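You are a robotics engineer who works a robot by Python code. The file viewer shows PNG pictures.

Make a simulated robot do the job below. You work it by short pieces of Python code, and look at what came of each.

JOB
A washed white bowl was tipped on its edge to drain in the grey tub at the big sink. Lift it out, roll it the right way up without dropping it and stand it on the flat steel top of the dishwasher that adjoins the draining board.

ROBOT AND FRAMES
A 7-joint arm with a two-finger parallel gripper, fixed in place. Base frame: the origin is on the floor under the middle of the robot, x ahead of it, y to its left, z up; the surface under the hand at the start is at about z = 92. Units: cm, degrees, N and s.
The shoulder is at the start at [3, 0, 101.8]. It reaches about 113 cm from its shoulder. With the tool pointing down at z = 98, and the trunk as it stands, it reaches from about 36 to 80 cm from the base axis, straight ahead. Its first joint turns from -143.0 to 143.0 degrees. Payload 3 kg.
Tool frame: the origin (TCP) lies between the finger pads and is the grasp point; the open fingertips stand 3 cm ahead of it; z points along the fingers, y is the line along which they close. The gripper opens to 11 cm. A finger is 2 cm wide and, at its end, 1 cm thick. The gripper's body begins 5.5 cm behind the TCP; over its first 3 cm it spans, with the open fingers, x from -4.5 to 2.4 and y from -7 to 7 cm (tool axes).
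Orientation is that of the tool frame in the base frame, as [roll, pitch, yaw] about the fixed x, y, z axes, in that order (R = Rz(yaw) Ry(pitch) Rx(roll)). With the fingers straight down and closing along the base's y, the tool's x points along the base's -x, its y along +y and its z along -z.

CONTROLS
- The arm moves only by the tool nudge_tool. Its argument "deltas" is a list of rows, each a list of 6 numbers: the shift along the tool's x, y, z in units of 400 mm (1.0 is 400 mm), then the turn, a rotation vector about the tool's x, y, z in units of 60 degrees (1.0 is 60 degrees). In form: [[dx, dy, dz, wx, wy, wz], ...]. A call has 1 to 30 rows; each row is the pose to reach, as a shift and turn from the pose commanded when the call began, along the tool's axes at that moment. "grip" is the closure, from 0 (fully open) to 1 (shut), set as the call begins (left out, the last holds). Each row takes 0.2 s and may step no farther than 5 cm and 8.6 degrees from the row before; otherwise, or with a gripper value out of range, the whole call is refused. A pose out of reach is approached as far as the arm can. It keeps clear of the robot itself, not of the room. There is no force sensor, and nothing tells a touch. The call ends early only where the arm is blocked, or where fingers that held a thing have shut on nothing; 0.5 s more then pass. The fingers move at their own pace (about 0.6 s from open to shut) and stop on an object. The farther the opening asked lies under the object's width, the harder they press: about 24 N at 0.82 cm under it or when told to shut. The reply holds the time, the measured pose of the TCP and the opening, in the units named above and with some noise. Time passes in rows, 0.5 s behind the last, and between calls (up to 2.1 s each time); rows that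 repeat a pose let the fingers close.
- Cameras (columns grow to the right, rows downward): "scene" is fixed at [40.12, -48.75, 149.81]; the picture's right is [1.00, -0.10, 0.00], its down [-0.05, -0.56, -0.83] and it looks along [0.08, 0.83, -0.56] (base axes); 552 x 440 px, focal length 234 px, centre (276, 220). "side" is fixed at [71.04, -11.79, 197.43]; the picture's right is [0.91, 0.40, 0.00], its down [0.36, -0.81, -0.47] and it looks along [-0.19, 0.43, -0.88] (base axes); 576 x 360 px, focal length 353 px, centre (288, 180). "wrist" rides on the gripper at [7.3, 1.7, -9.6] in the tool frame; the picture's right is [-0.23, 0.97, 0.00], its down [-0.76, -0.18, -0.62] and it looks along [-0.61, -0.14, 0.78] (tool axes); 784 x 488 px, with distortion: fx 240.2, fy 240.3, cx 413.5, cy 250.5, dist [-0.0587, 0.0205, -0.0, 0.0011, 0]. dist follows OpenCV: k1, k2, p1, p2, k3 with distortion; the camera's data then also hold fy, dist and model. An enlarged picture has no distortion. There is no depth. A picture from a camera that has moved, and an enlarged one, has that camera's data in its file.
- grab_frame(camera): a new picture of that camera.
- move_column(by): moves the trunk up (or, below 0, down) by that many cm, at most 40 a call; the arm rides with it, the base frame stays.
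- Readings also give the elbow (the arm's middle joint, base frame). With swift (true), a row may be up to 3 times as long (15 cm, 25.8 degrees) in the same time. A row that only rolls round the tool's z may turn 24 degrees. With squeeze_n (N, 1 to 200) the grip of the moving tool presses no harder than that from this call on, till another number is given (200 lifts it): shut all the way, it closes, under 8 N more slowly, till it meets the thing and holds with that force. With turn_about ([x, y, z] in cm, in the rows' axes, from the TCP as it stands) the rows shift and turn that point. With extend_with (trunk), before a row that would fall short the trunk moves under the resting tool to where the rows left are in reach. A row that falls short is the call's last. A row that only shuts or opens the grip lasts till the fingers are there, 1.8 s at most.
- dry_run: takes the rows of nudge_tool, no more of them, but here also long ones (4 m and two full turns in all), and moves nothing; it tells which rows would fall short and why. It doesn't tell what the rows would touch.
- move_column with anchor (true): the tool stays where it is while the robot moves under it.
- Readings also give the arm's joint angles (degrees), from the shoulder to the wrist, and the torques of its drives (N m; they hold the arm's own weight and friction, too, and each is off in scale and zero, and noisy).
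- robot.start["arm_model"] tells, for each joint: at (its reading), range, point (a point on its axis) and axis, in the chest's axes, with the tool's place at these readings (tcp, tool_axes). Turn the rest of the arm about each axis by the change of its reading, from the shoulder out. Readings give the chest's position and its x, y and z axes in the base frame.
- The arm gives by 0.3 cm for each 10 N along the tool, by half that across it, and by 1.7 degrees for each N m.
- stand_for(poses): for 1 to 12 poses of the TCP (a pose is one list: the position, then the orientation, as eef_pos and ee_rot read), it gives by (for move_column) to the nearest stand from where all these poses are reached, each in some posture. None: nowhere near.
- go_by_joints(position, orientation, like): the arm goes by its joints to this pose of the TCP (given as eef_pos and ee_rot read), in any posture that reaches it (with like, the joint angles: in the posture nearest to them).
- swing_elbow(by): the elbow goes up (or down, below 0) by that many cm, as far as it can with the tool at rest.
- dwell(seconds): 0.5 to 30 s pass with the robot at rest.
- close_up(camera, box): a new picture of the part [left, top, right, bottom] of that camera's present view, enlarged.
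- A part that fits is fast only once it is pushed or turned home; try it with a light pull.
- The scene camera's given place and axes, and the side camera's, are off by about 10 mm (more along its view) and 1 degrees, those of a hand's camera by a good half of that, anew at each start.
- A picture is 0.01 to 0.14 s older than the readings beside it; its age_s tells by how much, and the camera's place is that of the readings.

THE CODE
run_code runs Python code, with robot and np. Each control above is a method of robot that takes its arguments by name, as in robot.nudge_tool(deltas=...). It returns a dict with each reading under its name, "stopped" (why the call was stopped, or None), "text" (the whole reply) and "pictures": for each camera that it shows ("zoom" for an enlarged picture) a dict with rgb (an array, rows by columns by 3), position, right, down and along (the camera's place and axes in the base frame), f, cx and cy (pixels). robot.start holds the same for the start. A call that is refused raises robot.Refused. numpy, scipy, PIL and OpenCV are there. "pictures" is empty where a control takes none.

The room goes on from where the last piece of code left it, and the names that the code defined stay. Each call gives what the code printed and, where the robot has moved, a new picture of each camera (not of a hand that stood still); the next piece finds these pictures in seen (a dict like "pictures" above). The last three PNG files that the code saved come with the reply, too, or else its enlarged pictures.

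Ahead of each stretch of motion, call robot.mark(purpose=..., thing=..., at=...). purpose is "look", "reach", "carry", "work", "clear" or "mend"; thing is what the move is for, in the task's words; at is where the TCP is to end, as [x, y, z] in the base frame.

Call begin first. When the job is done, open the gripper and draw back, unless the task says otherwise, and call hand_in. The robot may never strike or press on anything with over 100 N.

Request:
begin()

```text
The code runs in /workdir/runs/start0.
time: 0.0
eef_pos: [14.97, 62.64, 118.09]
ee_rot: [-179.9, 0.1, -180.0]
opening: 10.98
joint angles: [-92.0, 14.9, 8.5, 10.4, -12.0, 30.8, 79.4]
joint torques: [0.55, -22.25, -3.42, -4.31, -0.17, 0.11, -0.01]
elbow: [10.52, 39.68, 146.88]
trunk travel left (down, up): [-39.6, 9.4]
chest position: [0.05, 0.01, 110.18]
chest axes: [[1.0, 0.0, -0.0002], [0.0, 1.0, -0.0001], [0.0002, 0.0001, 1.0]]
at 0 s; pictures: scene, wrist, side
```

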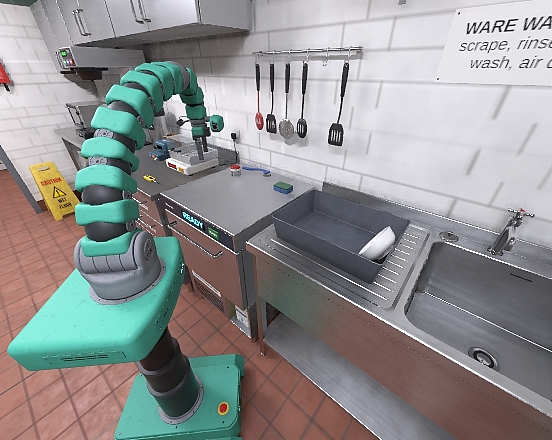

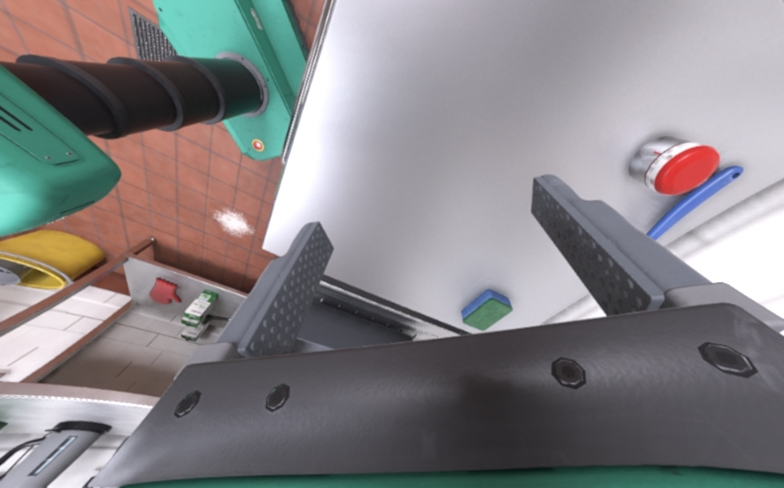

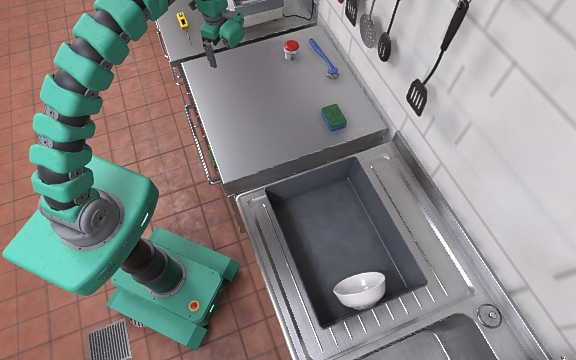

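```python
import json
print({k:v for k,v in robot.start.items() if k not in('pictures','text')})
for k,p in robot.start['pictures'].items(): print(k,{a:b for a,b in p.items() if a!='rgb'})
a=robot.close_up(camera='side',box=[310,245,410,335])
b=robot.close_up(camera='scene',box=[335,205,425,285])
c=robot.close_up(camera='side',box=[230,130,470,350])
from PIL import Image
for n,r in zip('abc',(a,b,c)):
    p=r['pictures']['zoom']; print(p['rgb'].shape,{a:b for a,b in p.items() if a!='rgb'}); Image.fromarray(p['rgb']).save(n+'.png')
```

```text
{'stopped': None, 'time': 0.0, 'eef_pos': [14.97, 62.64, 118.09], 'ee_rot': [-179.9, 0.1, -180.0], 'opening': 10.98, 'joint angles': [-92.0, 14.9, 8.5, 10.4, -12.0, 30.8, 79.4], 'joint torques': [0.55, -22.25, -3.42, -4.31, -0.17, 0.11, -0.01], 'elbow': [10.52, 39.68, 146.88], 'trunk travel left (down, up)': [-39.6, 9.4], 'chest position': [0.05, 0.01, 110.18], 'chest axes': [[1.0, 0.0, -0.0002], [0.0, 1.0, -0.0001], [0.0002, 0.0001, 1.0]], 'arm_model': {'at': [-92.02, 14.92, 8.51, 10.41, -12.01, 30.76, 79.38], 'range': [[-141.0, 141.0], [-24.0, 37.0], [-36.0, 36.0], [-17.0, 37.0], [-164.0, 164.0], [-39.0, 39.0], [-172.0, 172.0]], 'point': [[2.98, -0.01, -8.35], [2.79, 5.42, 13.35], [3.49, 15.53, 23.51], [10.6, 39.47, 36.61], [11.93, 46.54, 36.89], [14.94, 62.57, 27.53], [14.94, 62.57, 21.53]], 'axis': [[0.0002, 0.0001, -1.0], [-2.9981, -0.1059, -0.0005], [-0.0499, 1.4194, -1.4082], [-3.8516, 0.6889, 0.8309], [0.1842, 0.9821, 0.0396], [-2.9486, 0.553, -0.0004], [0.0001, -0.0002, -1.0]], 'slides': [False, False, False, False, False, False, False], 'tcp': [14.94, 62.57, 8.03], 'tool_axes': [[-1.0, 0.0001, -0.0001], [0.0001, 1.0, -0.0002], [0.0001, -0.0002, -1.0]]}}
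scene {'position': array([ 40.12, -48.75, 149.81]), 'right': array([ 0.9954, -0.0954,  0.    ]), 'down': array([-0.0532, -0.5557, -0.8297]), 'along': array([ 0.0791,  0.8259, -0.5582]), 'f': 234.3, 'cx': 276.0, 'cy': 220.0, 'age_s': 0.061}
wrist {'position': array([  7.6 ,  64.18, 127.67]), 'right': array([ 2.265e-01,  9.740e-01, -2.000e-04]), 'down': array([ 0.7619, -0.177 ,  0.623 ]), 'along': array([ 0.6067, -0.1413, -0.7823]), 'f': 240.2, 'cx': 413.5, 'cy': 250.5, 'fy': 240.3, 'dist': array([-0.0587,  0.0205, -0.    ,  0.0011,  0.    ]), 'model': 'radial', 'age_s': 0.04}
side {'position': array([ 71.04, -11.79, 197.43]), 'right': array([0.9148, 0.4038, 0.    ]), 'down': array([ 0.3557, -0.8058, -0.4735]), 'along': array([-0.1912,  0.4332, -0.8808]), 'f': 353.1, 'cx': 288.0, 'cy': 180.0, 'age_s': 0.089}
(360, 576, 3) {'position': array([ 71.04, -11.79, 197.43]), 'right': array([0.9148, 0.4038, 0.    ]), 'down': array([ 0.3557, -0.8058, -0.4735]), 'along': array([-0.1912,  0.4332, -0.8808]), 'f': 1412.4, 'cx': 0.0, 'cy': -260.0, 'age_s': 0.089}
(440, 552, 3) {'position': array([ 40.12, -48.75, 149.81]), 'right': array([ 0.9954, -0.0954,  0.    ]), 'down': array([-0.0532, -0.5557, -0.8297]), 'along': array([ 0.0791,  0.8259, -0.5582]), 'f': 1288.7, 'cx': -296.0, 'cy': 82.5, 'age_s': 0.061}
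(360, 576, 3) {'position': array([ 71.04, -11.79, 197.43]), 'right': array([0.9148, 0.4038, 0.    ]), 'down': array([ 0.3557, -0.8058, -0.4735]), 'along': array([-0.1912,  0.4332, -0.8808]), 'f': 577.8, 'cx': 186.5, 'cy': 81.8, 'age_s': 0.089}
at 0 s; pictures: a.png, b.png, c.png
```

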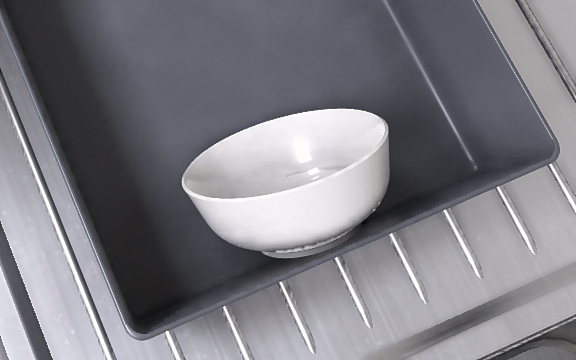

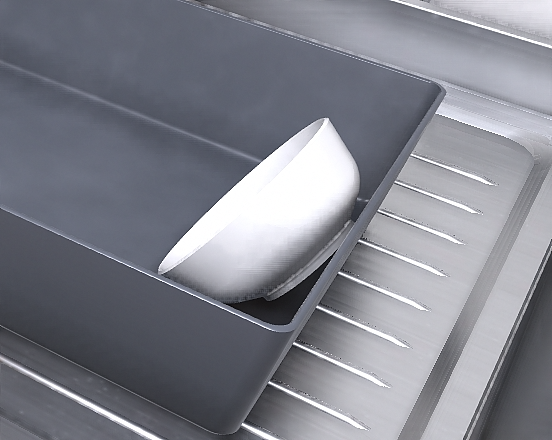

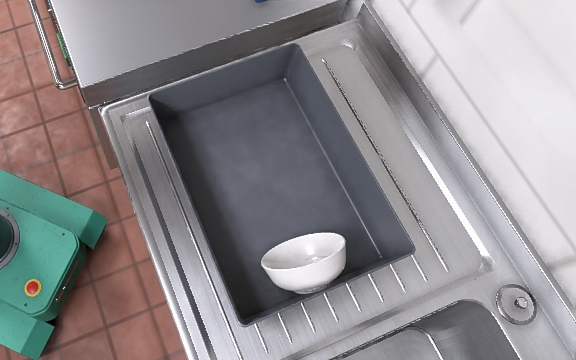

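```python
import cv2
from scipy.spatial.transform import Rotation as Rot
from scipy.optimize import least_squares
def ray(p,u,v):
    if 'dist' in p and p.get('dist') is not None:
        K=np.array([[p['f'],0,p['cx']],[0,p.get('fy',p['f']),p['cy']],[0,0,1]])
        x,y=cv2.undistortPoints(np.array([[[u,v]]],float),K,np.array(p['dist'],float))[0,0]
    else:
        x=(u-p['cx'])/p['f'];y=(v-p['cy'])/p['f']
    d=np.array(p['along'])+x*np.array(p['right'])+y*np.array(p['down'])
    return np.array(p['position'],float),d/np.linalg.norm(d)
def proj(p,X):
    X=np.atleast_2d(X)-np.array(p['position'])
    c=np.stack([X@np.array(p['right']),X@np.array(p['down']),X@np.array(p['along'])],1)
    if 'dist' in p and p.get('dist') is not None:
        K=np.array([[p['f'],0,p['cx']],[0,p.get('fy',p['f']),p['cy']],[0,0,1]])
        return cv2.projectPoints(c,np.zeros(3),np.zeros(3),K,np.array(p['dist'],float))[0][:,0]
    return np.stack([p['cx']+p['f']*c[:,0]/c[:,2],p['cy']+p['f']*c[:,1]/c[:,2]],1)
def tri(*rs):
    A=np.zeros((3,3));b=np.zeros(3)
    for o,d in rs:
        M=np.eye(3)-np.outer(d,d);A+=M;b+=M@o
    X=np.linalg.solve(A,b)
    return X,[round(float(np.linalg.norm(np.cross(X-o,d))),2) for o,d in rs]
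def onz(r,z):
    o,d=r;return o+d*(z-o[2])/d[2]
def zoom(cam,box): return robot.close_up(camera=cam,box=box)['pictures']['zoom']
def save(p,n,s=2):
    im=p['rgb'] if isinstance(p,dict) else p
    Image.fromarray(im).resize((im.shape[1]*s,im.shape[0]*s),Image.BICUBIC).save(n)
np.set_printoptions(precision=2,suppress=True)
A=zoom('side',[312,260,408,320]);B=zoom('scene',[332,208,424,281])
save(A,'a.png');save(B,'b.png')
C=zoom('scene',[250,160,440,310]);save(C,'c.png')
```

```text
at 0 s; pictures: a.png, b.png, c.png
```

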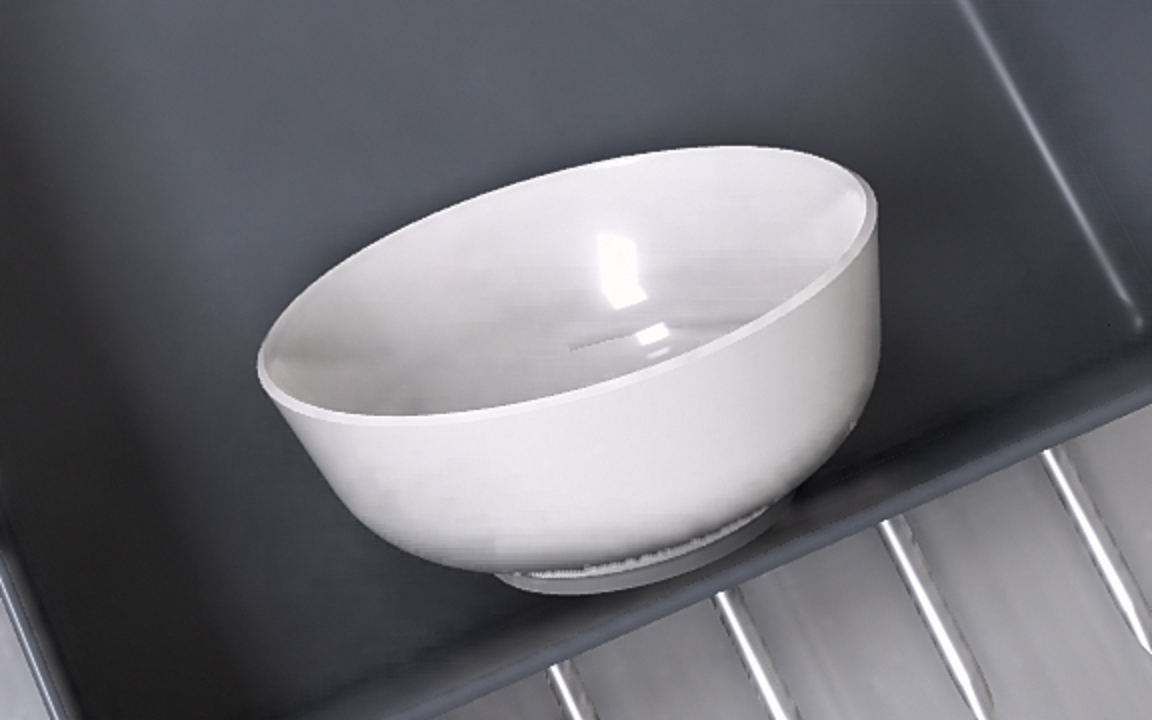

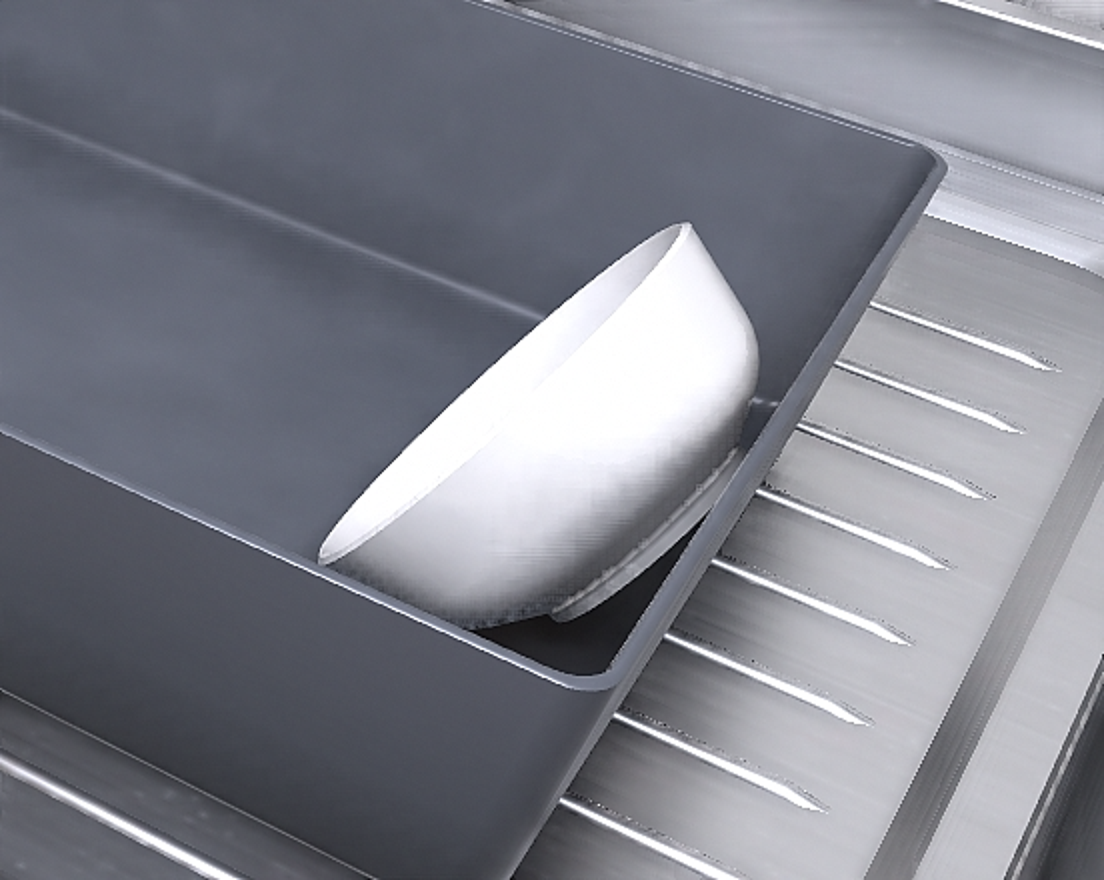

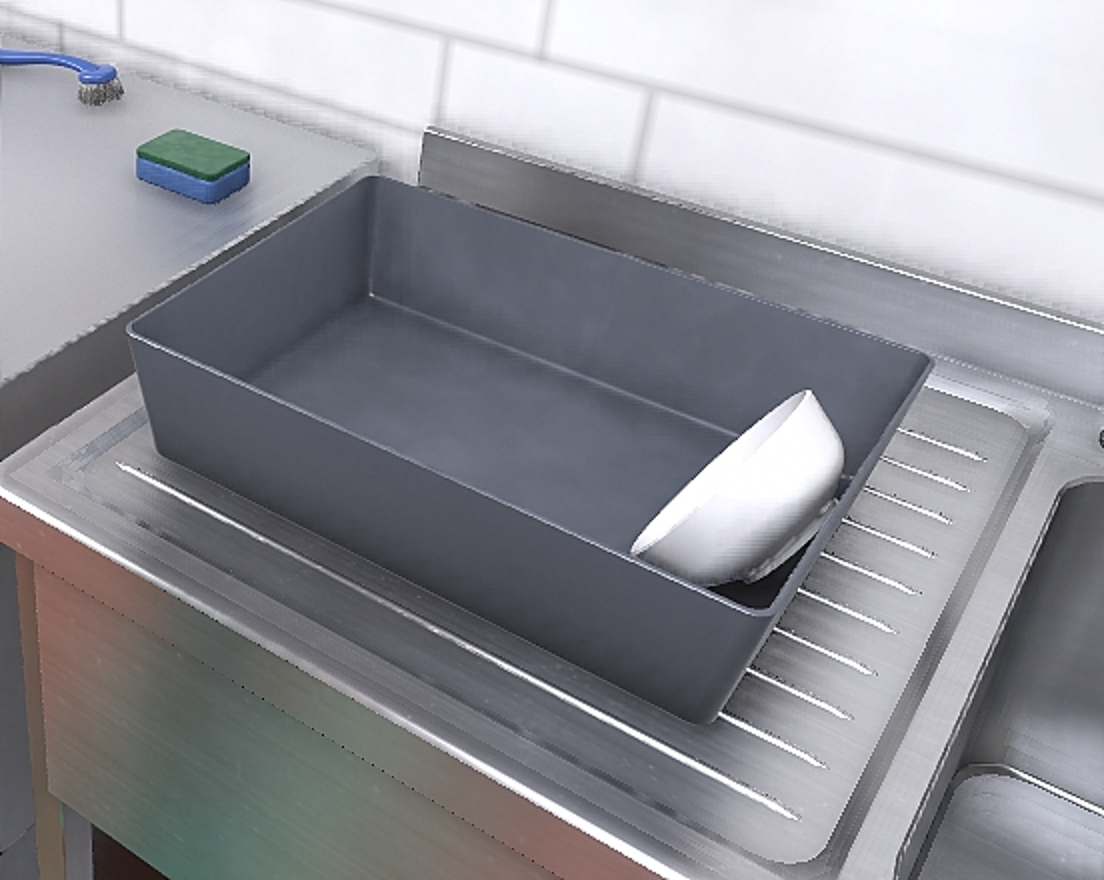

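```python
D=zoom('side',[220,140,480,350]);save(D,'a.png')
E=zoom('side',[160,20,420,200]);save(E,'b.png')
F=zoom('scene',[150,120,330,264]);save(F,'c.png')
```

```text
at 0 s; pictures: a.png, b.png, c.png
```

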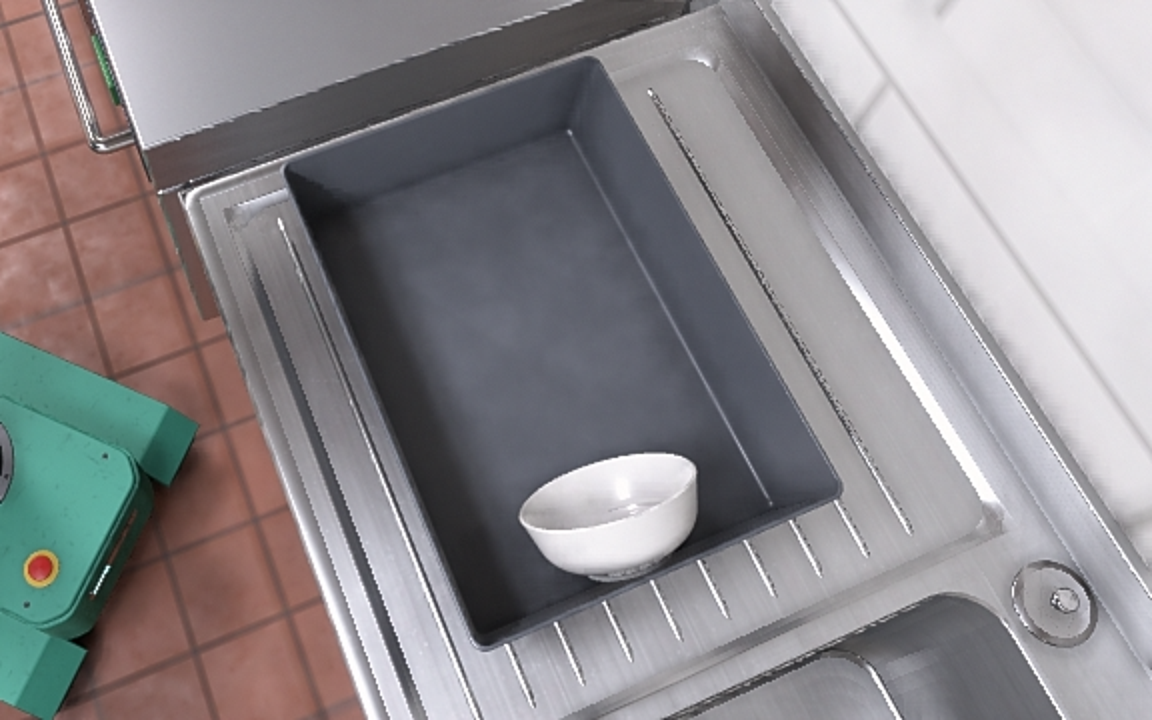

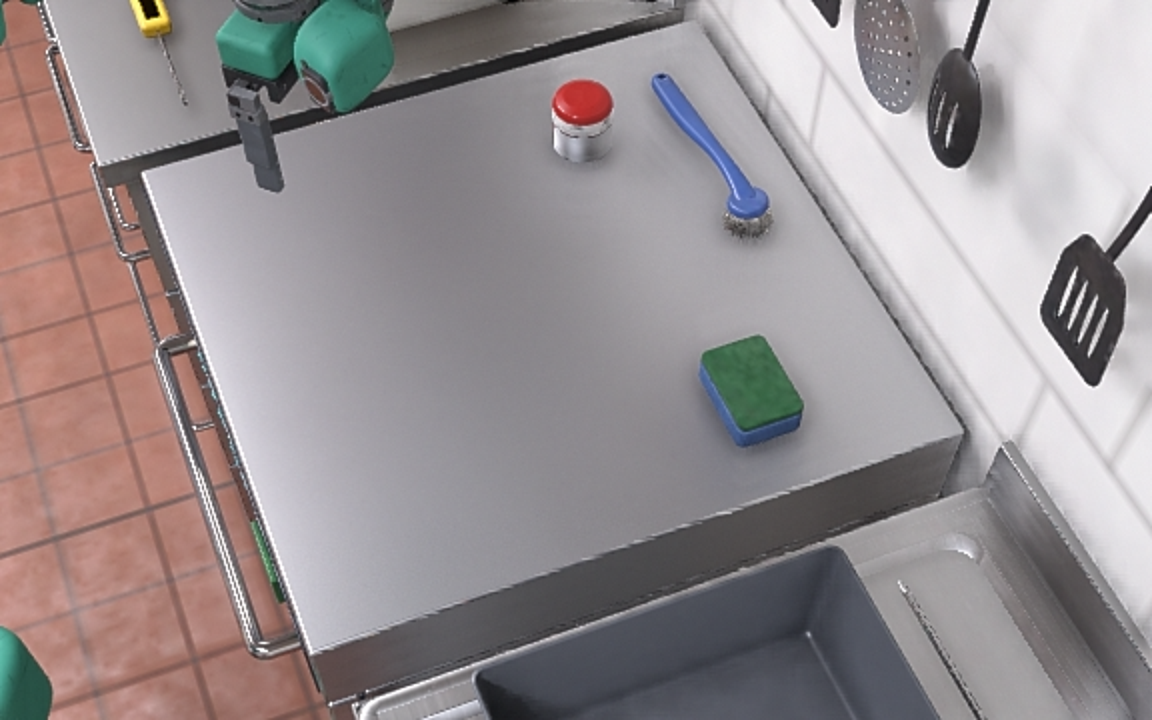

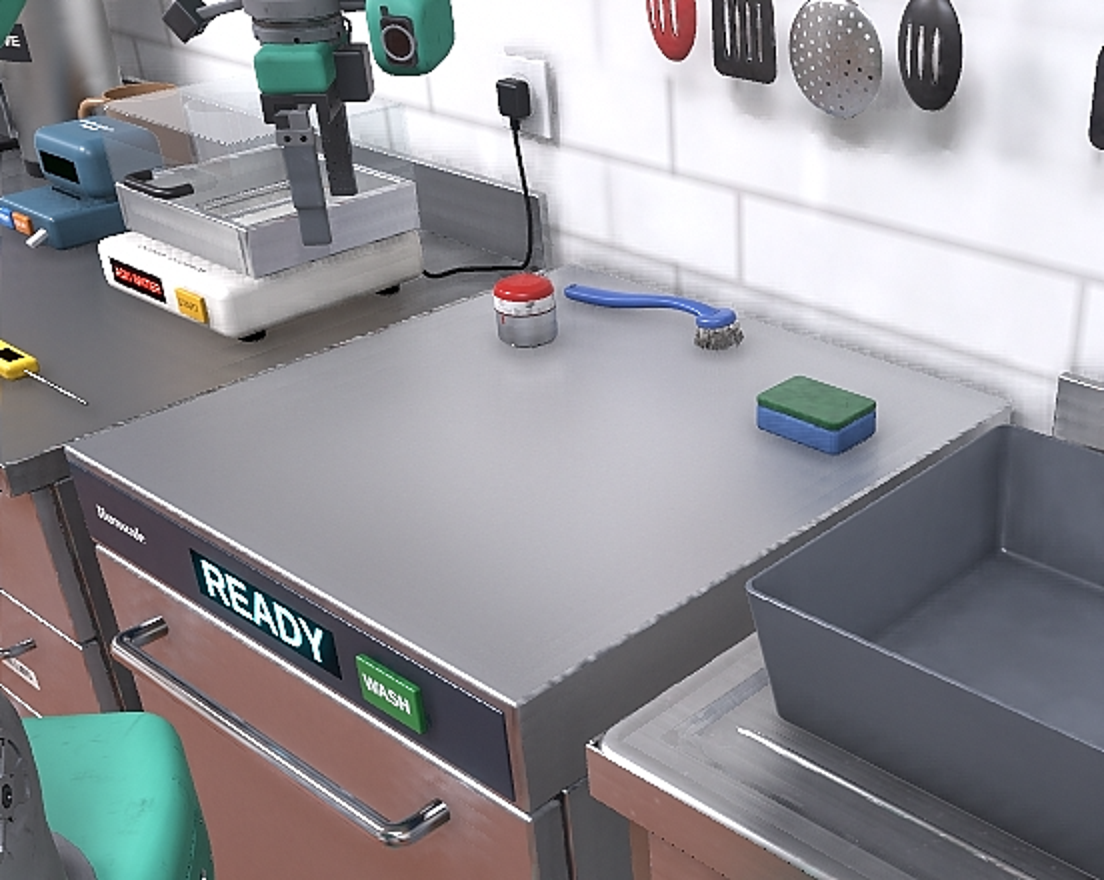

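```python
def r2(p,u,v,s=2): return ray(p,u/s,v/s)
W0=robot.start['pictures']['wrist']
pts={
'tub_near_dw':[(D,284,166),(C,128,328)],
'tub_far_dw':[(D,594,57),(C,372,176)],
'tub_far_sink':[(D,841,494),(C,933,358)],
'tub_near_sink':[(D,481,651),(C,762,616)],
'tub_floor_far_dw':[(D,569,131),(C,371,295)],
'dw_front_right':[(E,311,655),(F,519,705)],
'dw_front_left':[(E,142,173),(F,66,447)],
'dw_back_right':[(E,962,432),(F,1011,408)],
'timer_top':[(E,582,99),(F,523,284)],
'sponge1':[(E,744,431),(F,836,429)],
'sponge2':[(E,760,335),(F,798,376)],
'rib0':[(D,279,219),(C,118,464)],
'brush_hole':[(E,662,78),(F,573,289)],
}
for k,v in pts.items(): print(k,*tri(*[r2(*q) for q in v]))
G=zoom('wrist',[430,100,770,350]);save(G,'a.png');save(W0,'b.png')
H=zoom('side',[190,0,270,75]);save(H,'c.png')
```

```text
tub_near_dw [45.22 30.52 98.98] [0.99, 0.99]
tub_far_dw [67.44 53.08 98.49] [1.27, 1.27]
tub_far_sink [98.37 21.78 98.87] [1.09, 1.09]
tub_near_sink [76.06 -0.4  98.93] [0.76, 0.76]
tub_floor_far_dw [67.53 50.15 88.53] [1.33, 1.33]
dw_front_right [29.42 30.19 90.48] [1.05, 1.05]
dw_front_left [-13.7   73.05  90.37] [1.32, 1.32]
dw_back_right [74.02 76.12 88.79] [1.66, 1.66]
timer_top [26.6  95.32 95.96] [1.62, 1.62]
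sponge1 [55.53 65.25 92.71] [1.36, 1.36]
sponge2 [53.2  75.97 93.13] [1.49, 1.49]
rib0 [44.26 29.91 87.57] [1.06, 1.06]
brush_hole [ 30.98 107.28  90.69] [1.77, 1.77]
at 0 s; pictures: a.png, b.png, c.png
```

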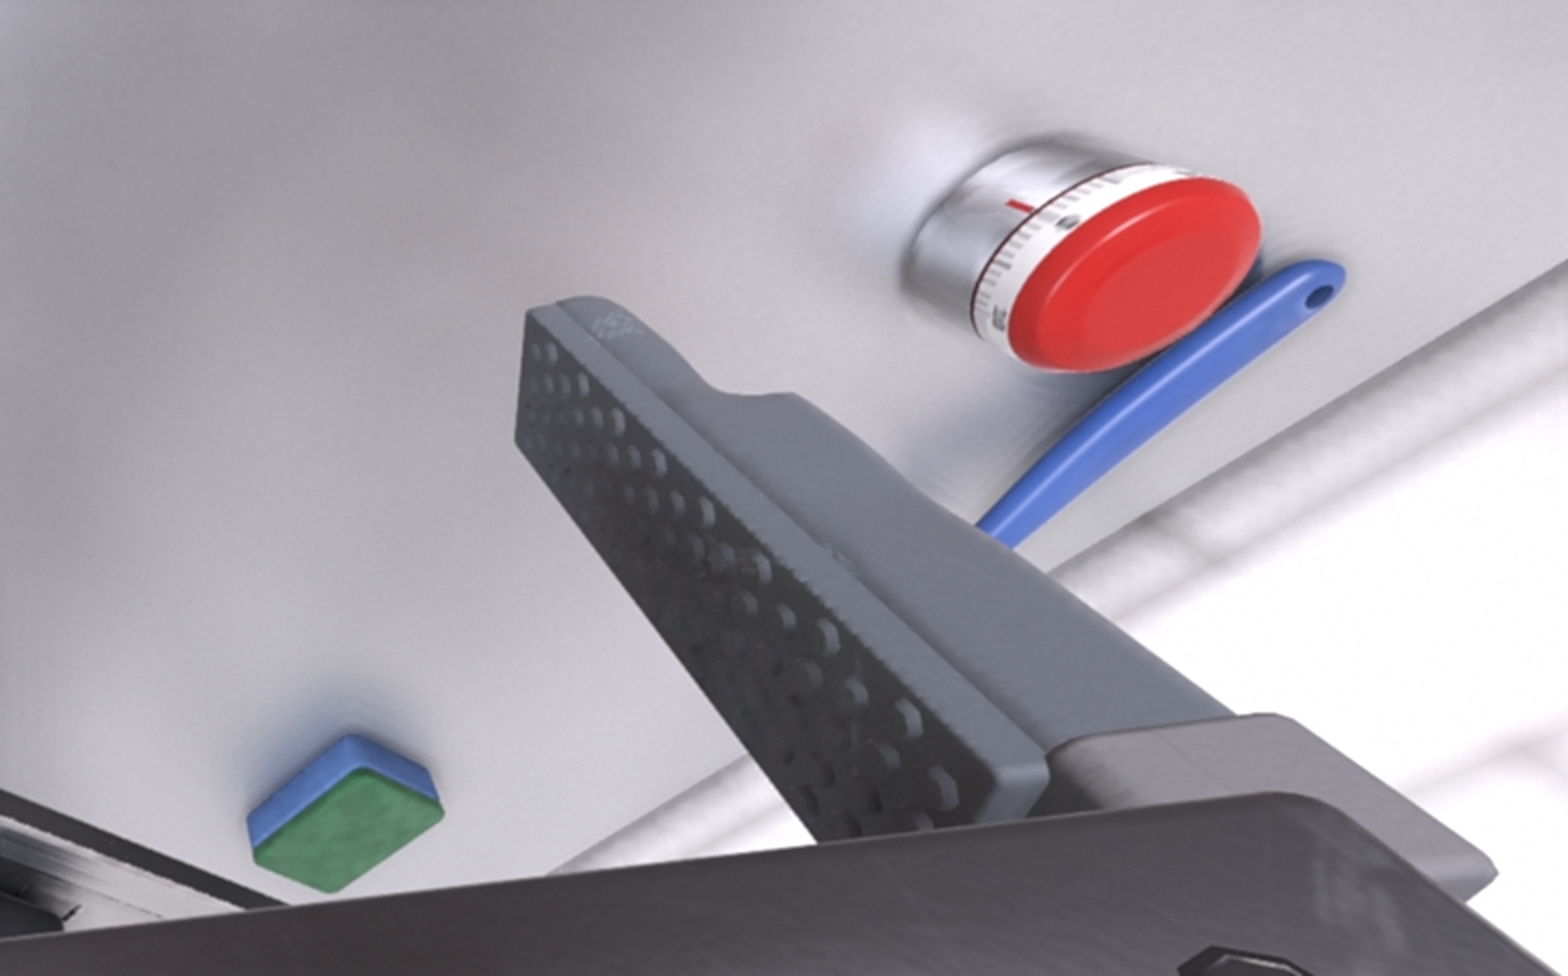

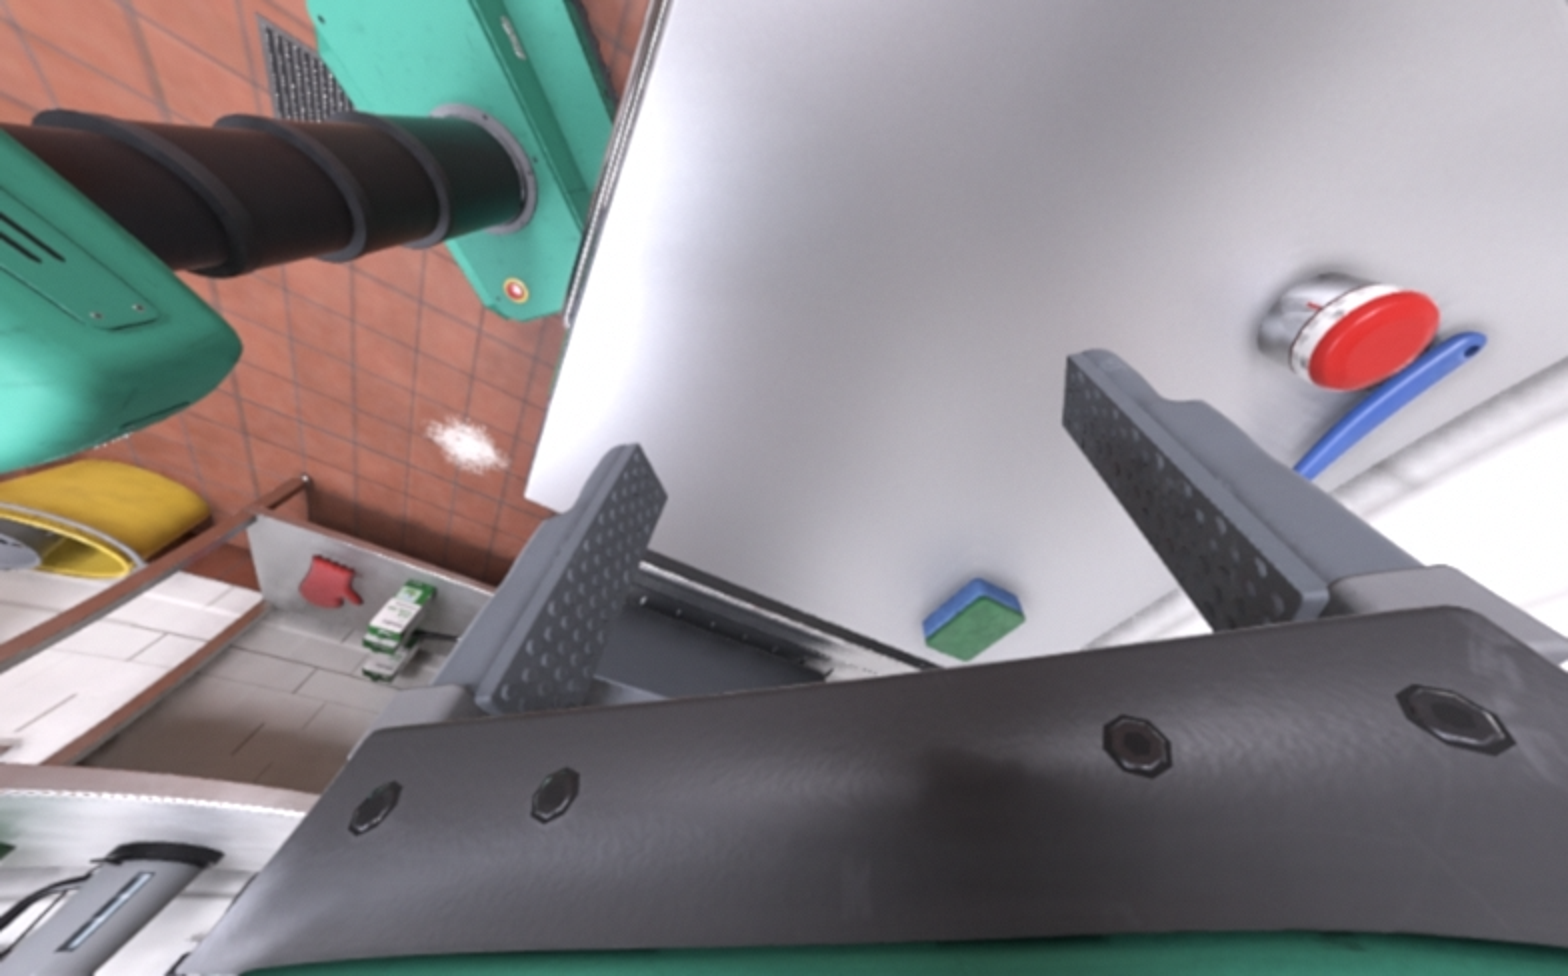

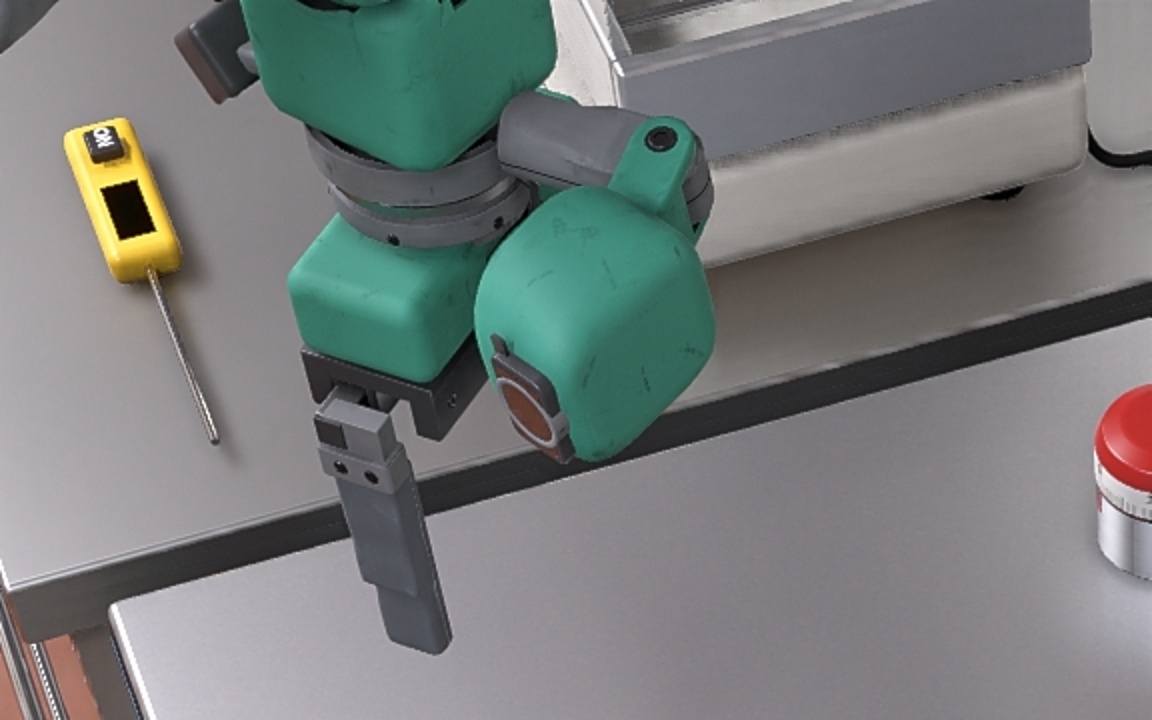

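```python
I=zoom('scene',[160,95,252,168]);save(I,'a.png')
J=zoom('wrist',[220,120,380,280]);save(J,'b.png')
K_=zoom('side',[140,240,260,340]);save(K_,'c.png')
R0=Rot.from_euler('xyz',robot.start['ee_rot'],degrees=True).as_matrix();P0=np.array(robot.start['eef_pos'])
for t in [(1,-6.5,3),(-1,-6.5,3),(1,-5.5,3),(-1,-5.5,3),(1,5.5,3),(-1,5.5,3),(7.3,1.7,-9.6)]:
    X=P0+R0@np.array(t);print(t,proj(I,X)*2,proj(H,X)*2,proj(G,X)*2,proj(J,X)*2)
```

```text
(1, -6.5, 3) [[417.29 741.98]] [[388.63 645.2 ]] [[-323.67  494.42]] [[868.19 650.19]]
(-1, -6.5, 3) [[472.53 740.17]] [[441.22 662.88]] [[-268.71  587.64]] [[953.74 795.28]]
(1, -5.5, 3) [[422.42 733.1 ]] [[403.57 625.27]] [[-267.39  482.55]] [[955.79 631.72]]
(-1, -5.5, 3) [[477.22 731.32]] [[456.01 642.81]] [[-216.22  577.49]] [[1035.43  779.49]]
(1, 5.5, 3) [[473.97 643.97]] [[560.63 415.71]] [[430.75 335.32]] [[2042.4   402.56]]
(-1, 5.5, 3) [[524.32 642.45]] [[611.45 431.86]] [[428.58 452.84]] [[2039.02  585.47]]
(7.3, 1.7, -9.6) [[217.6  337.07]] [[266.22 109.37]] [[41726.63  3291.48]] [[66316.93  5003.65]]
at 0 s; pictures: a.png, b.png, c.png
```

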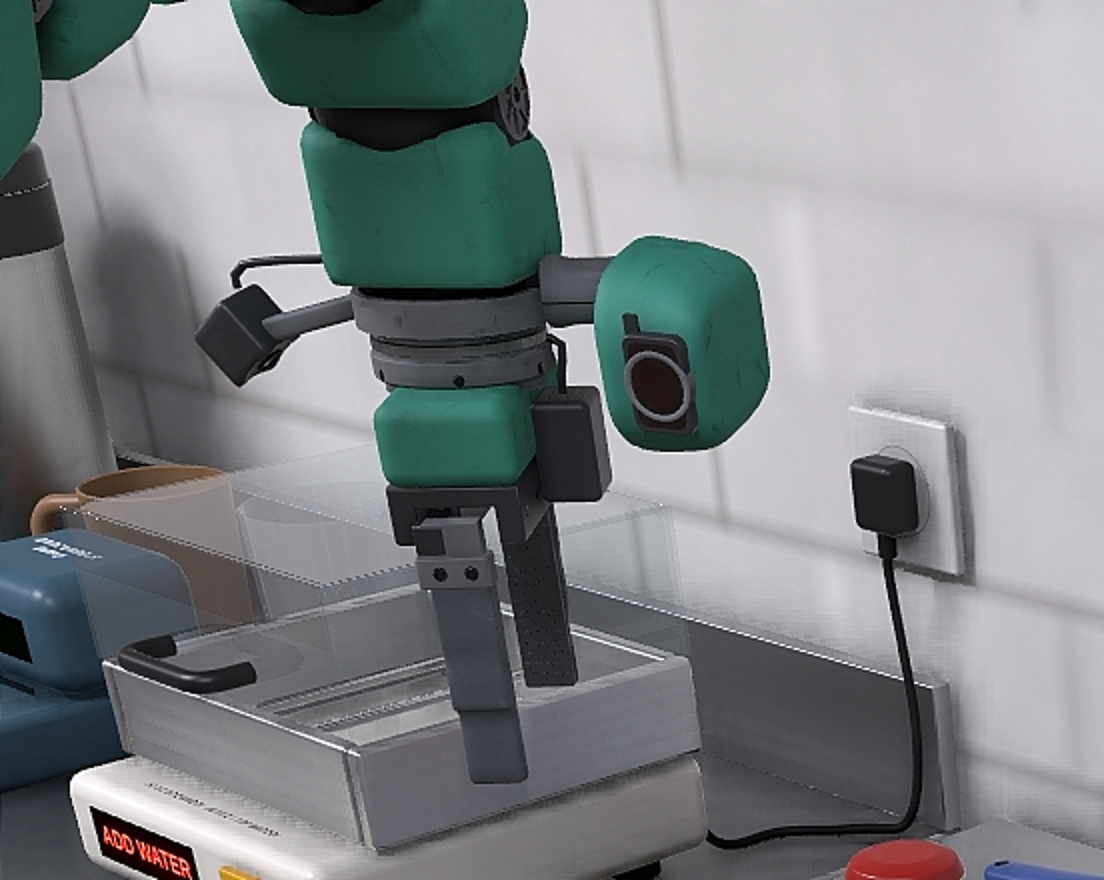

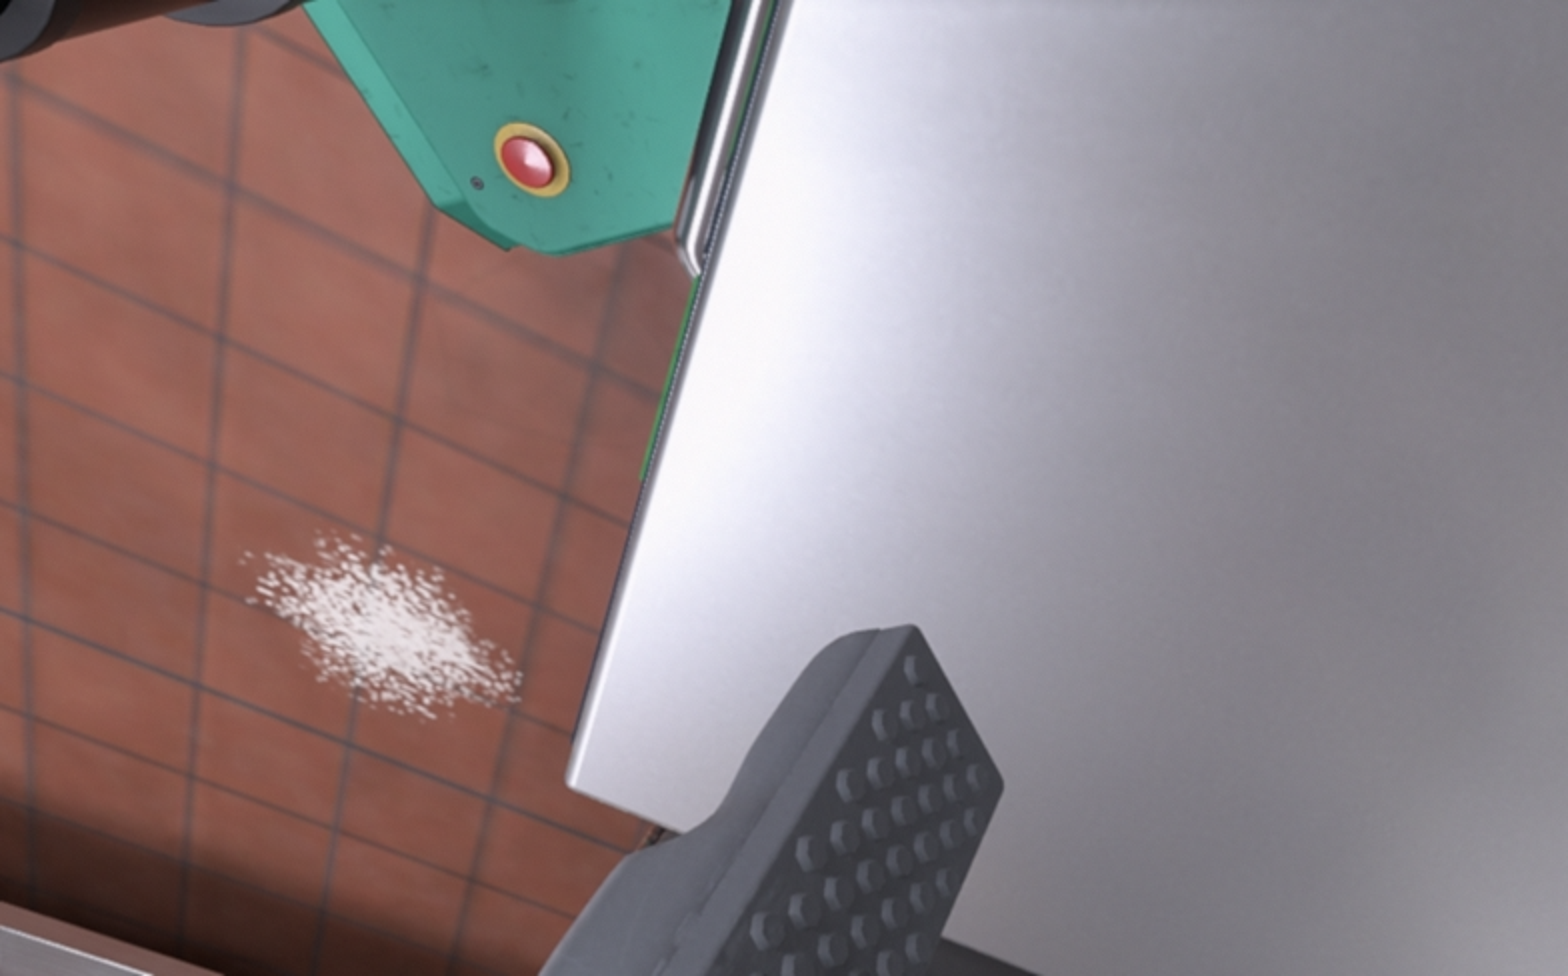

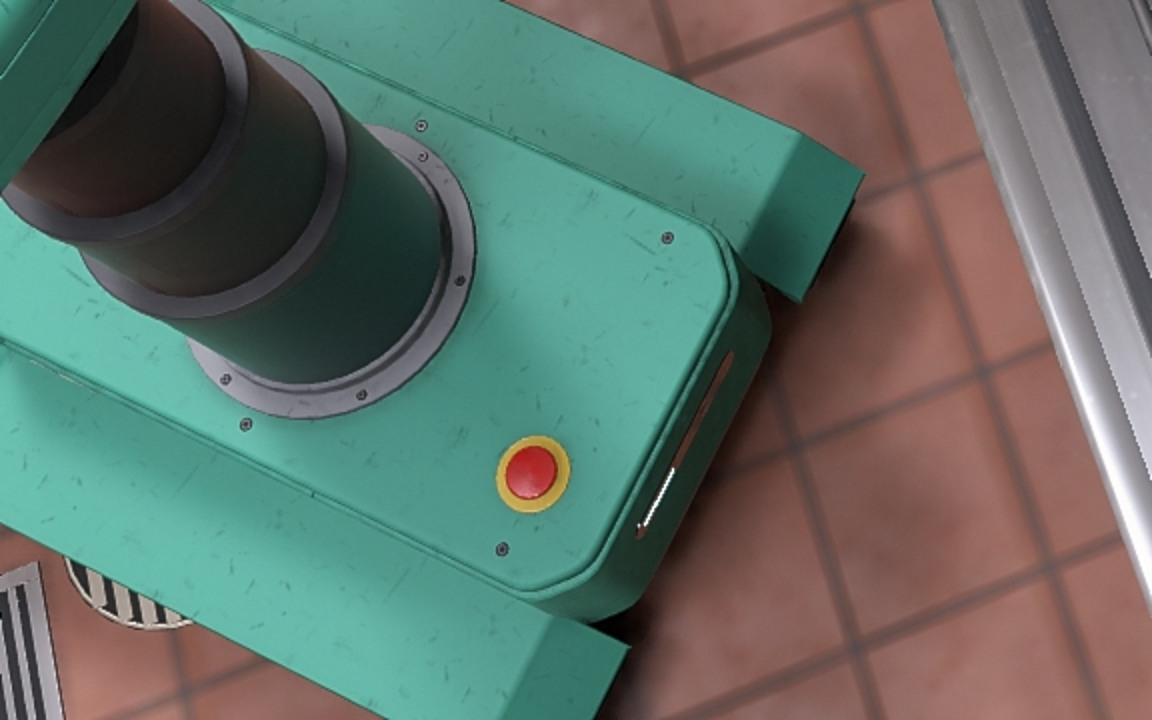

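```python
L=zoom('scene',[140,345,260,440]);save(L,'a.png')
M=zoom('scene',[400,200,520,296]);save(M,'b.png')
N=zoom('side',[390,250,540,350]);save(N,'c.png')
```

```text
at 0 s; pictures: a.png, b.png, c.png
```

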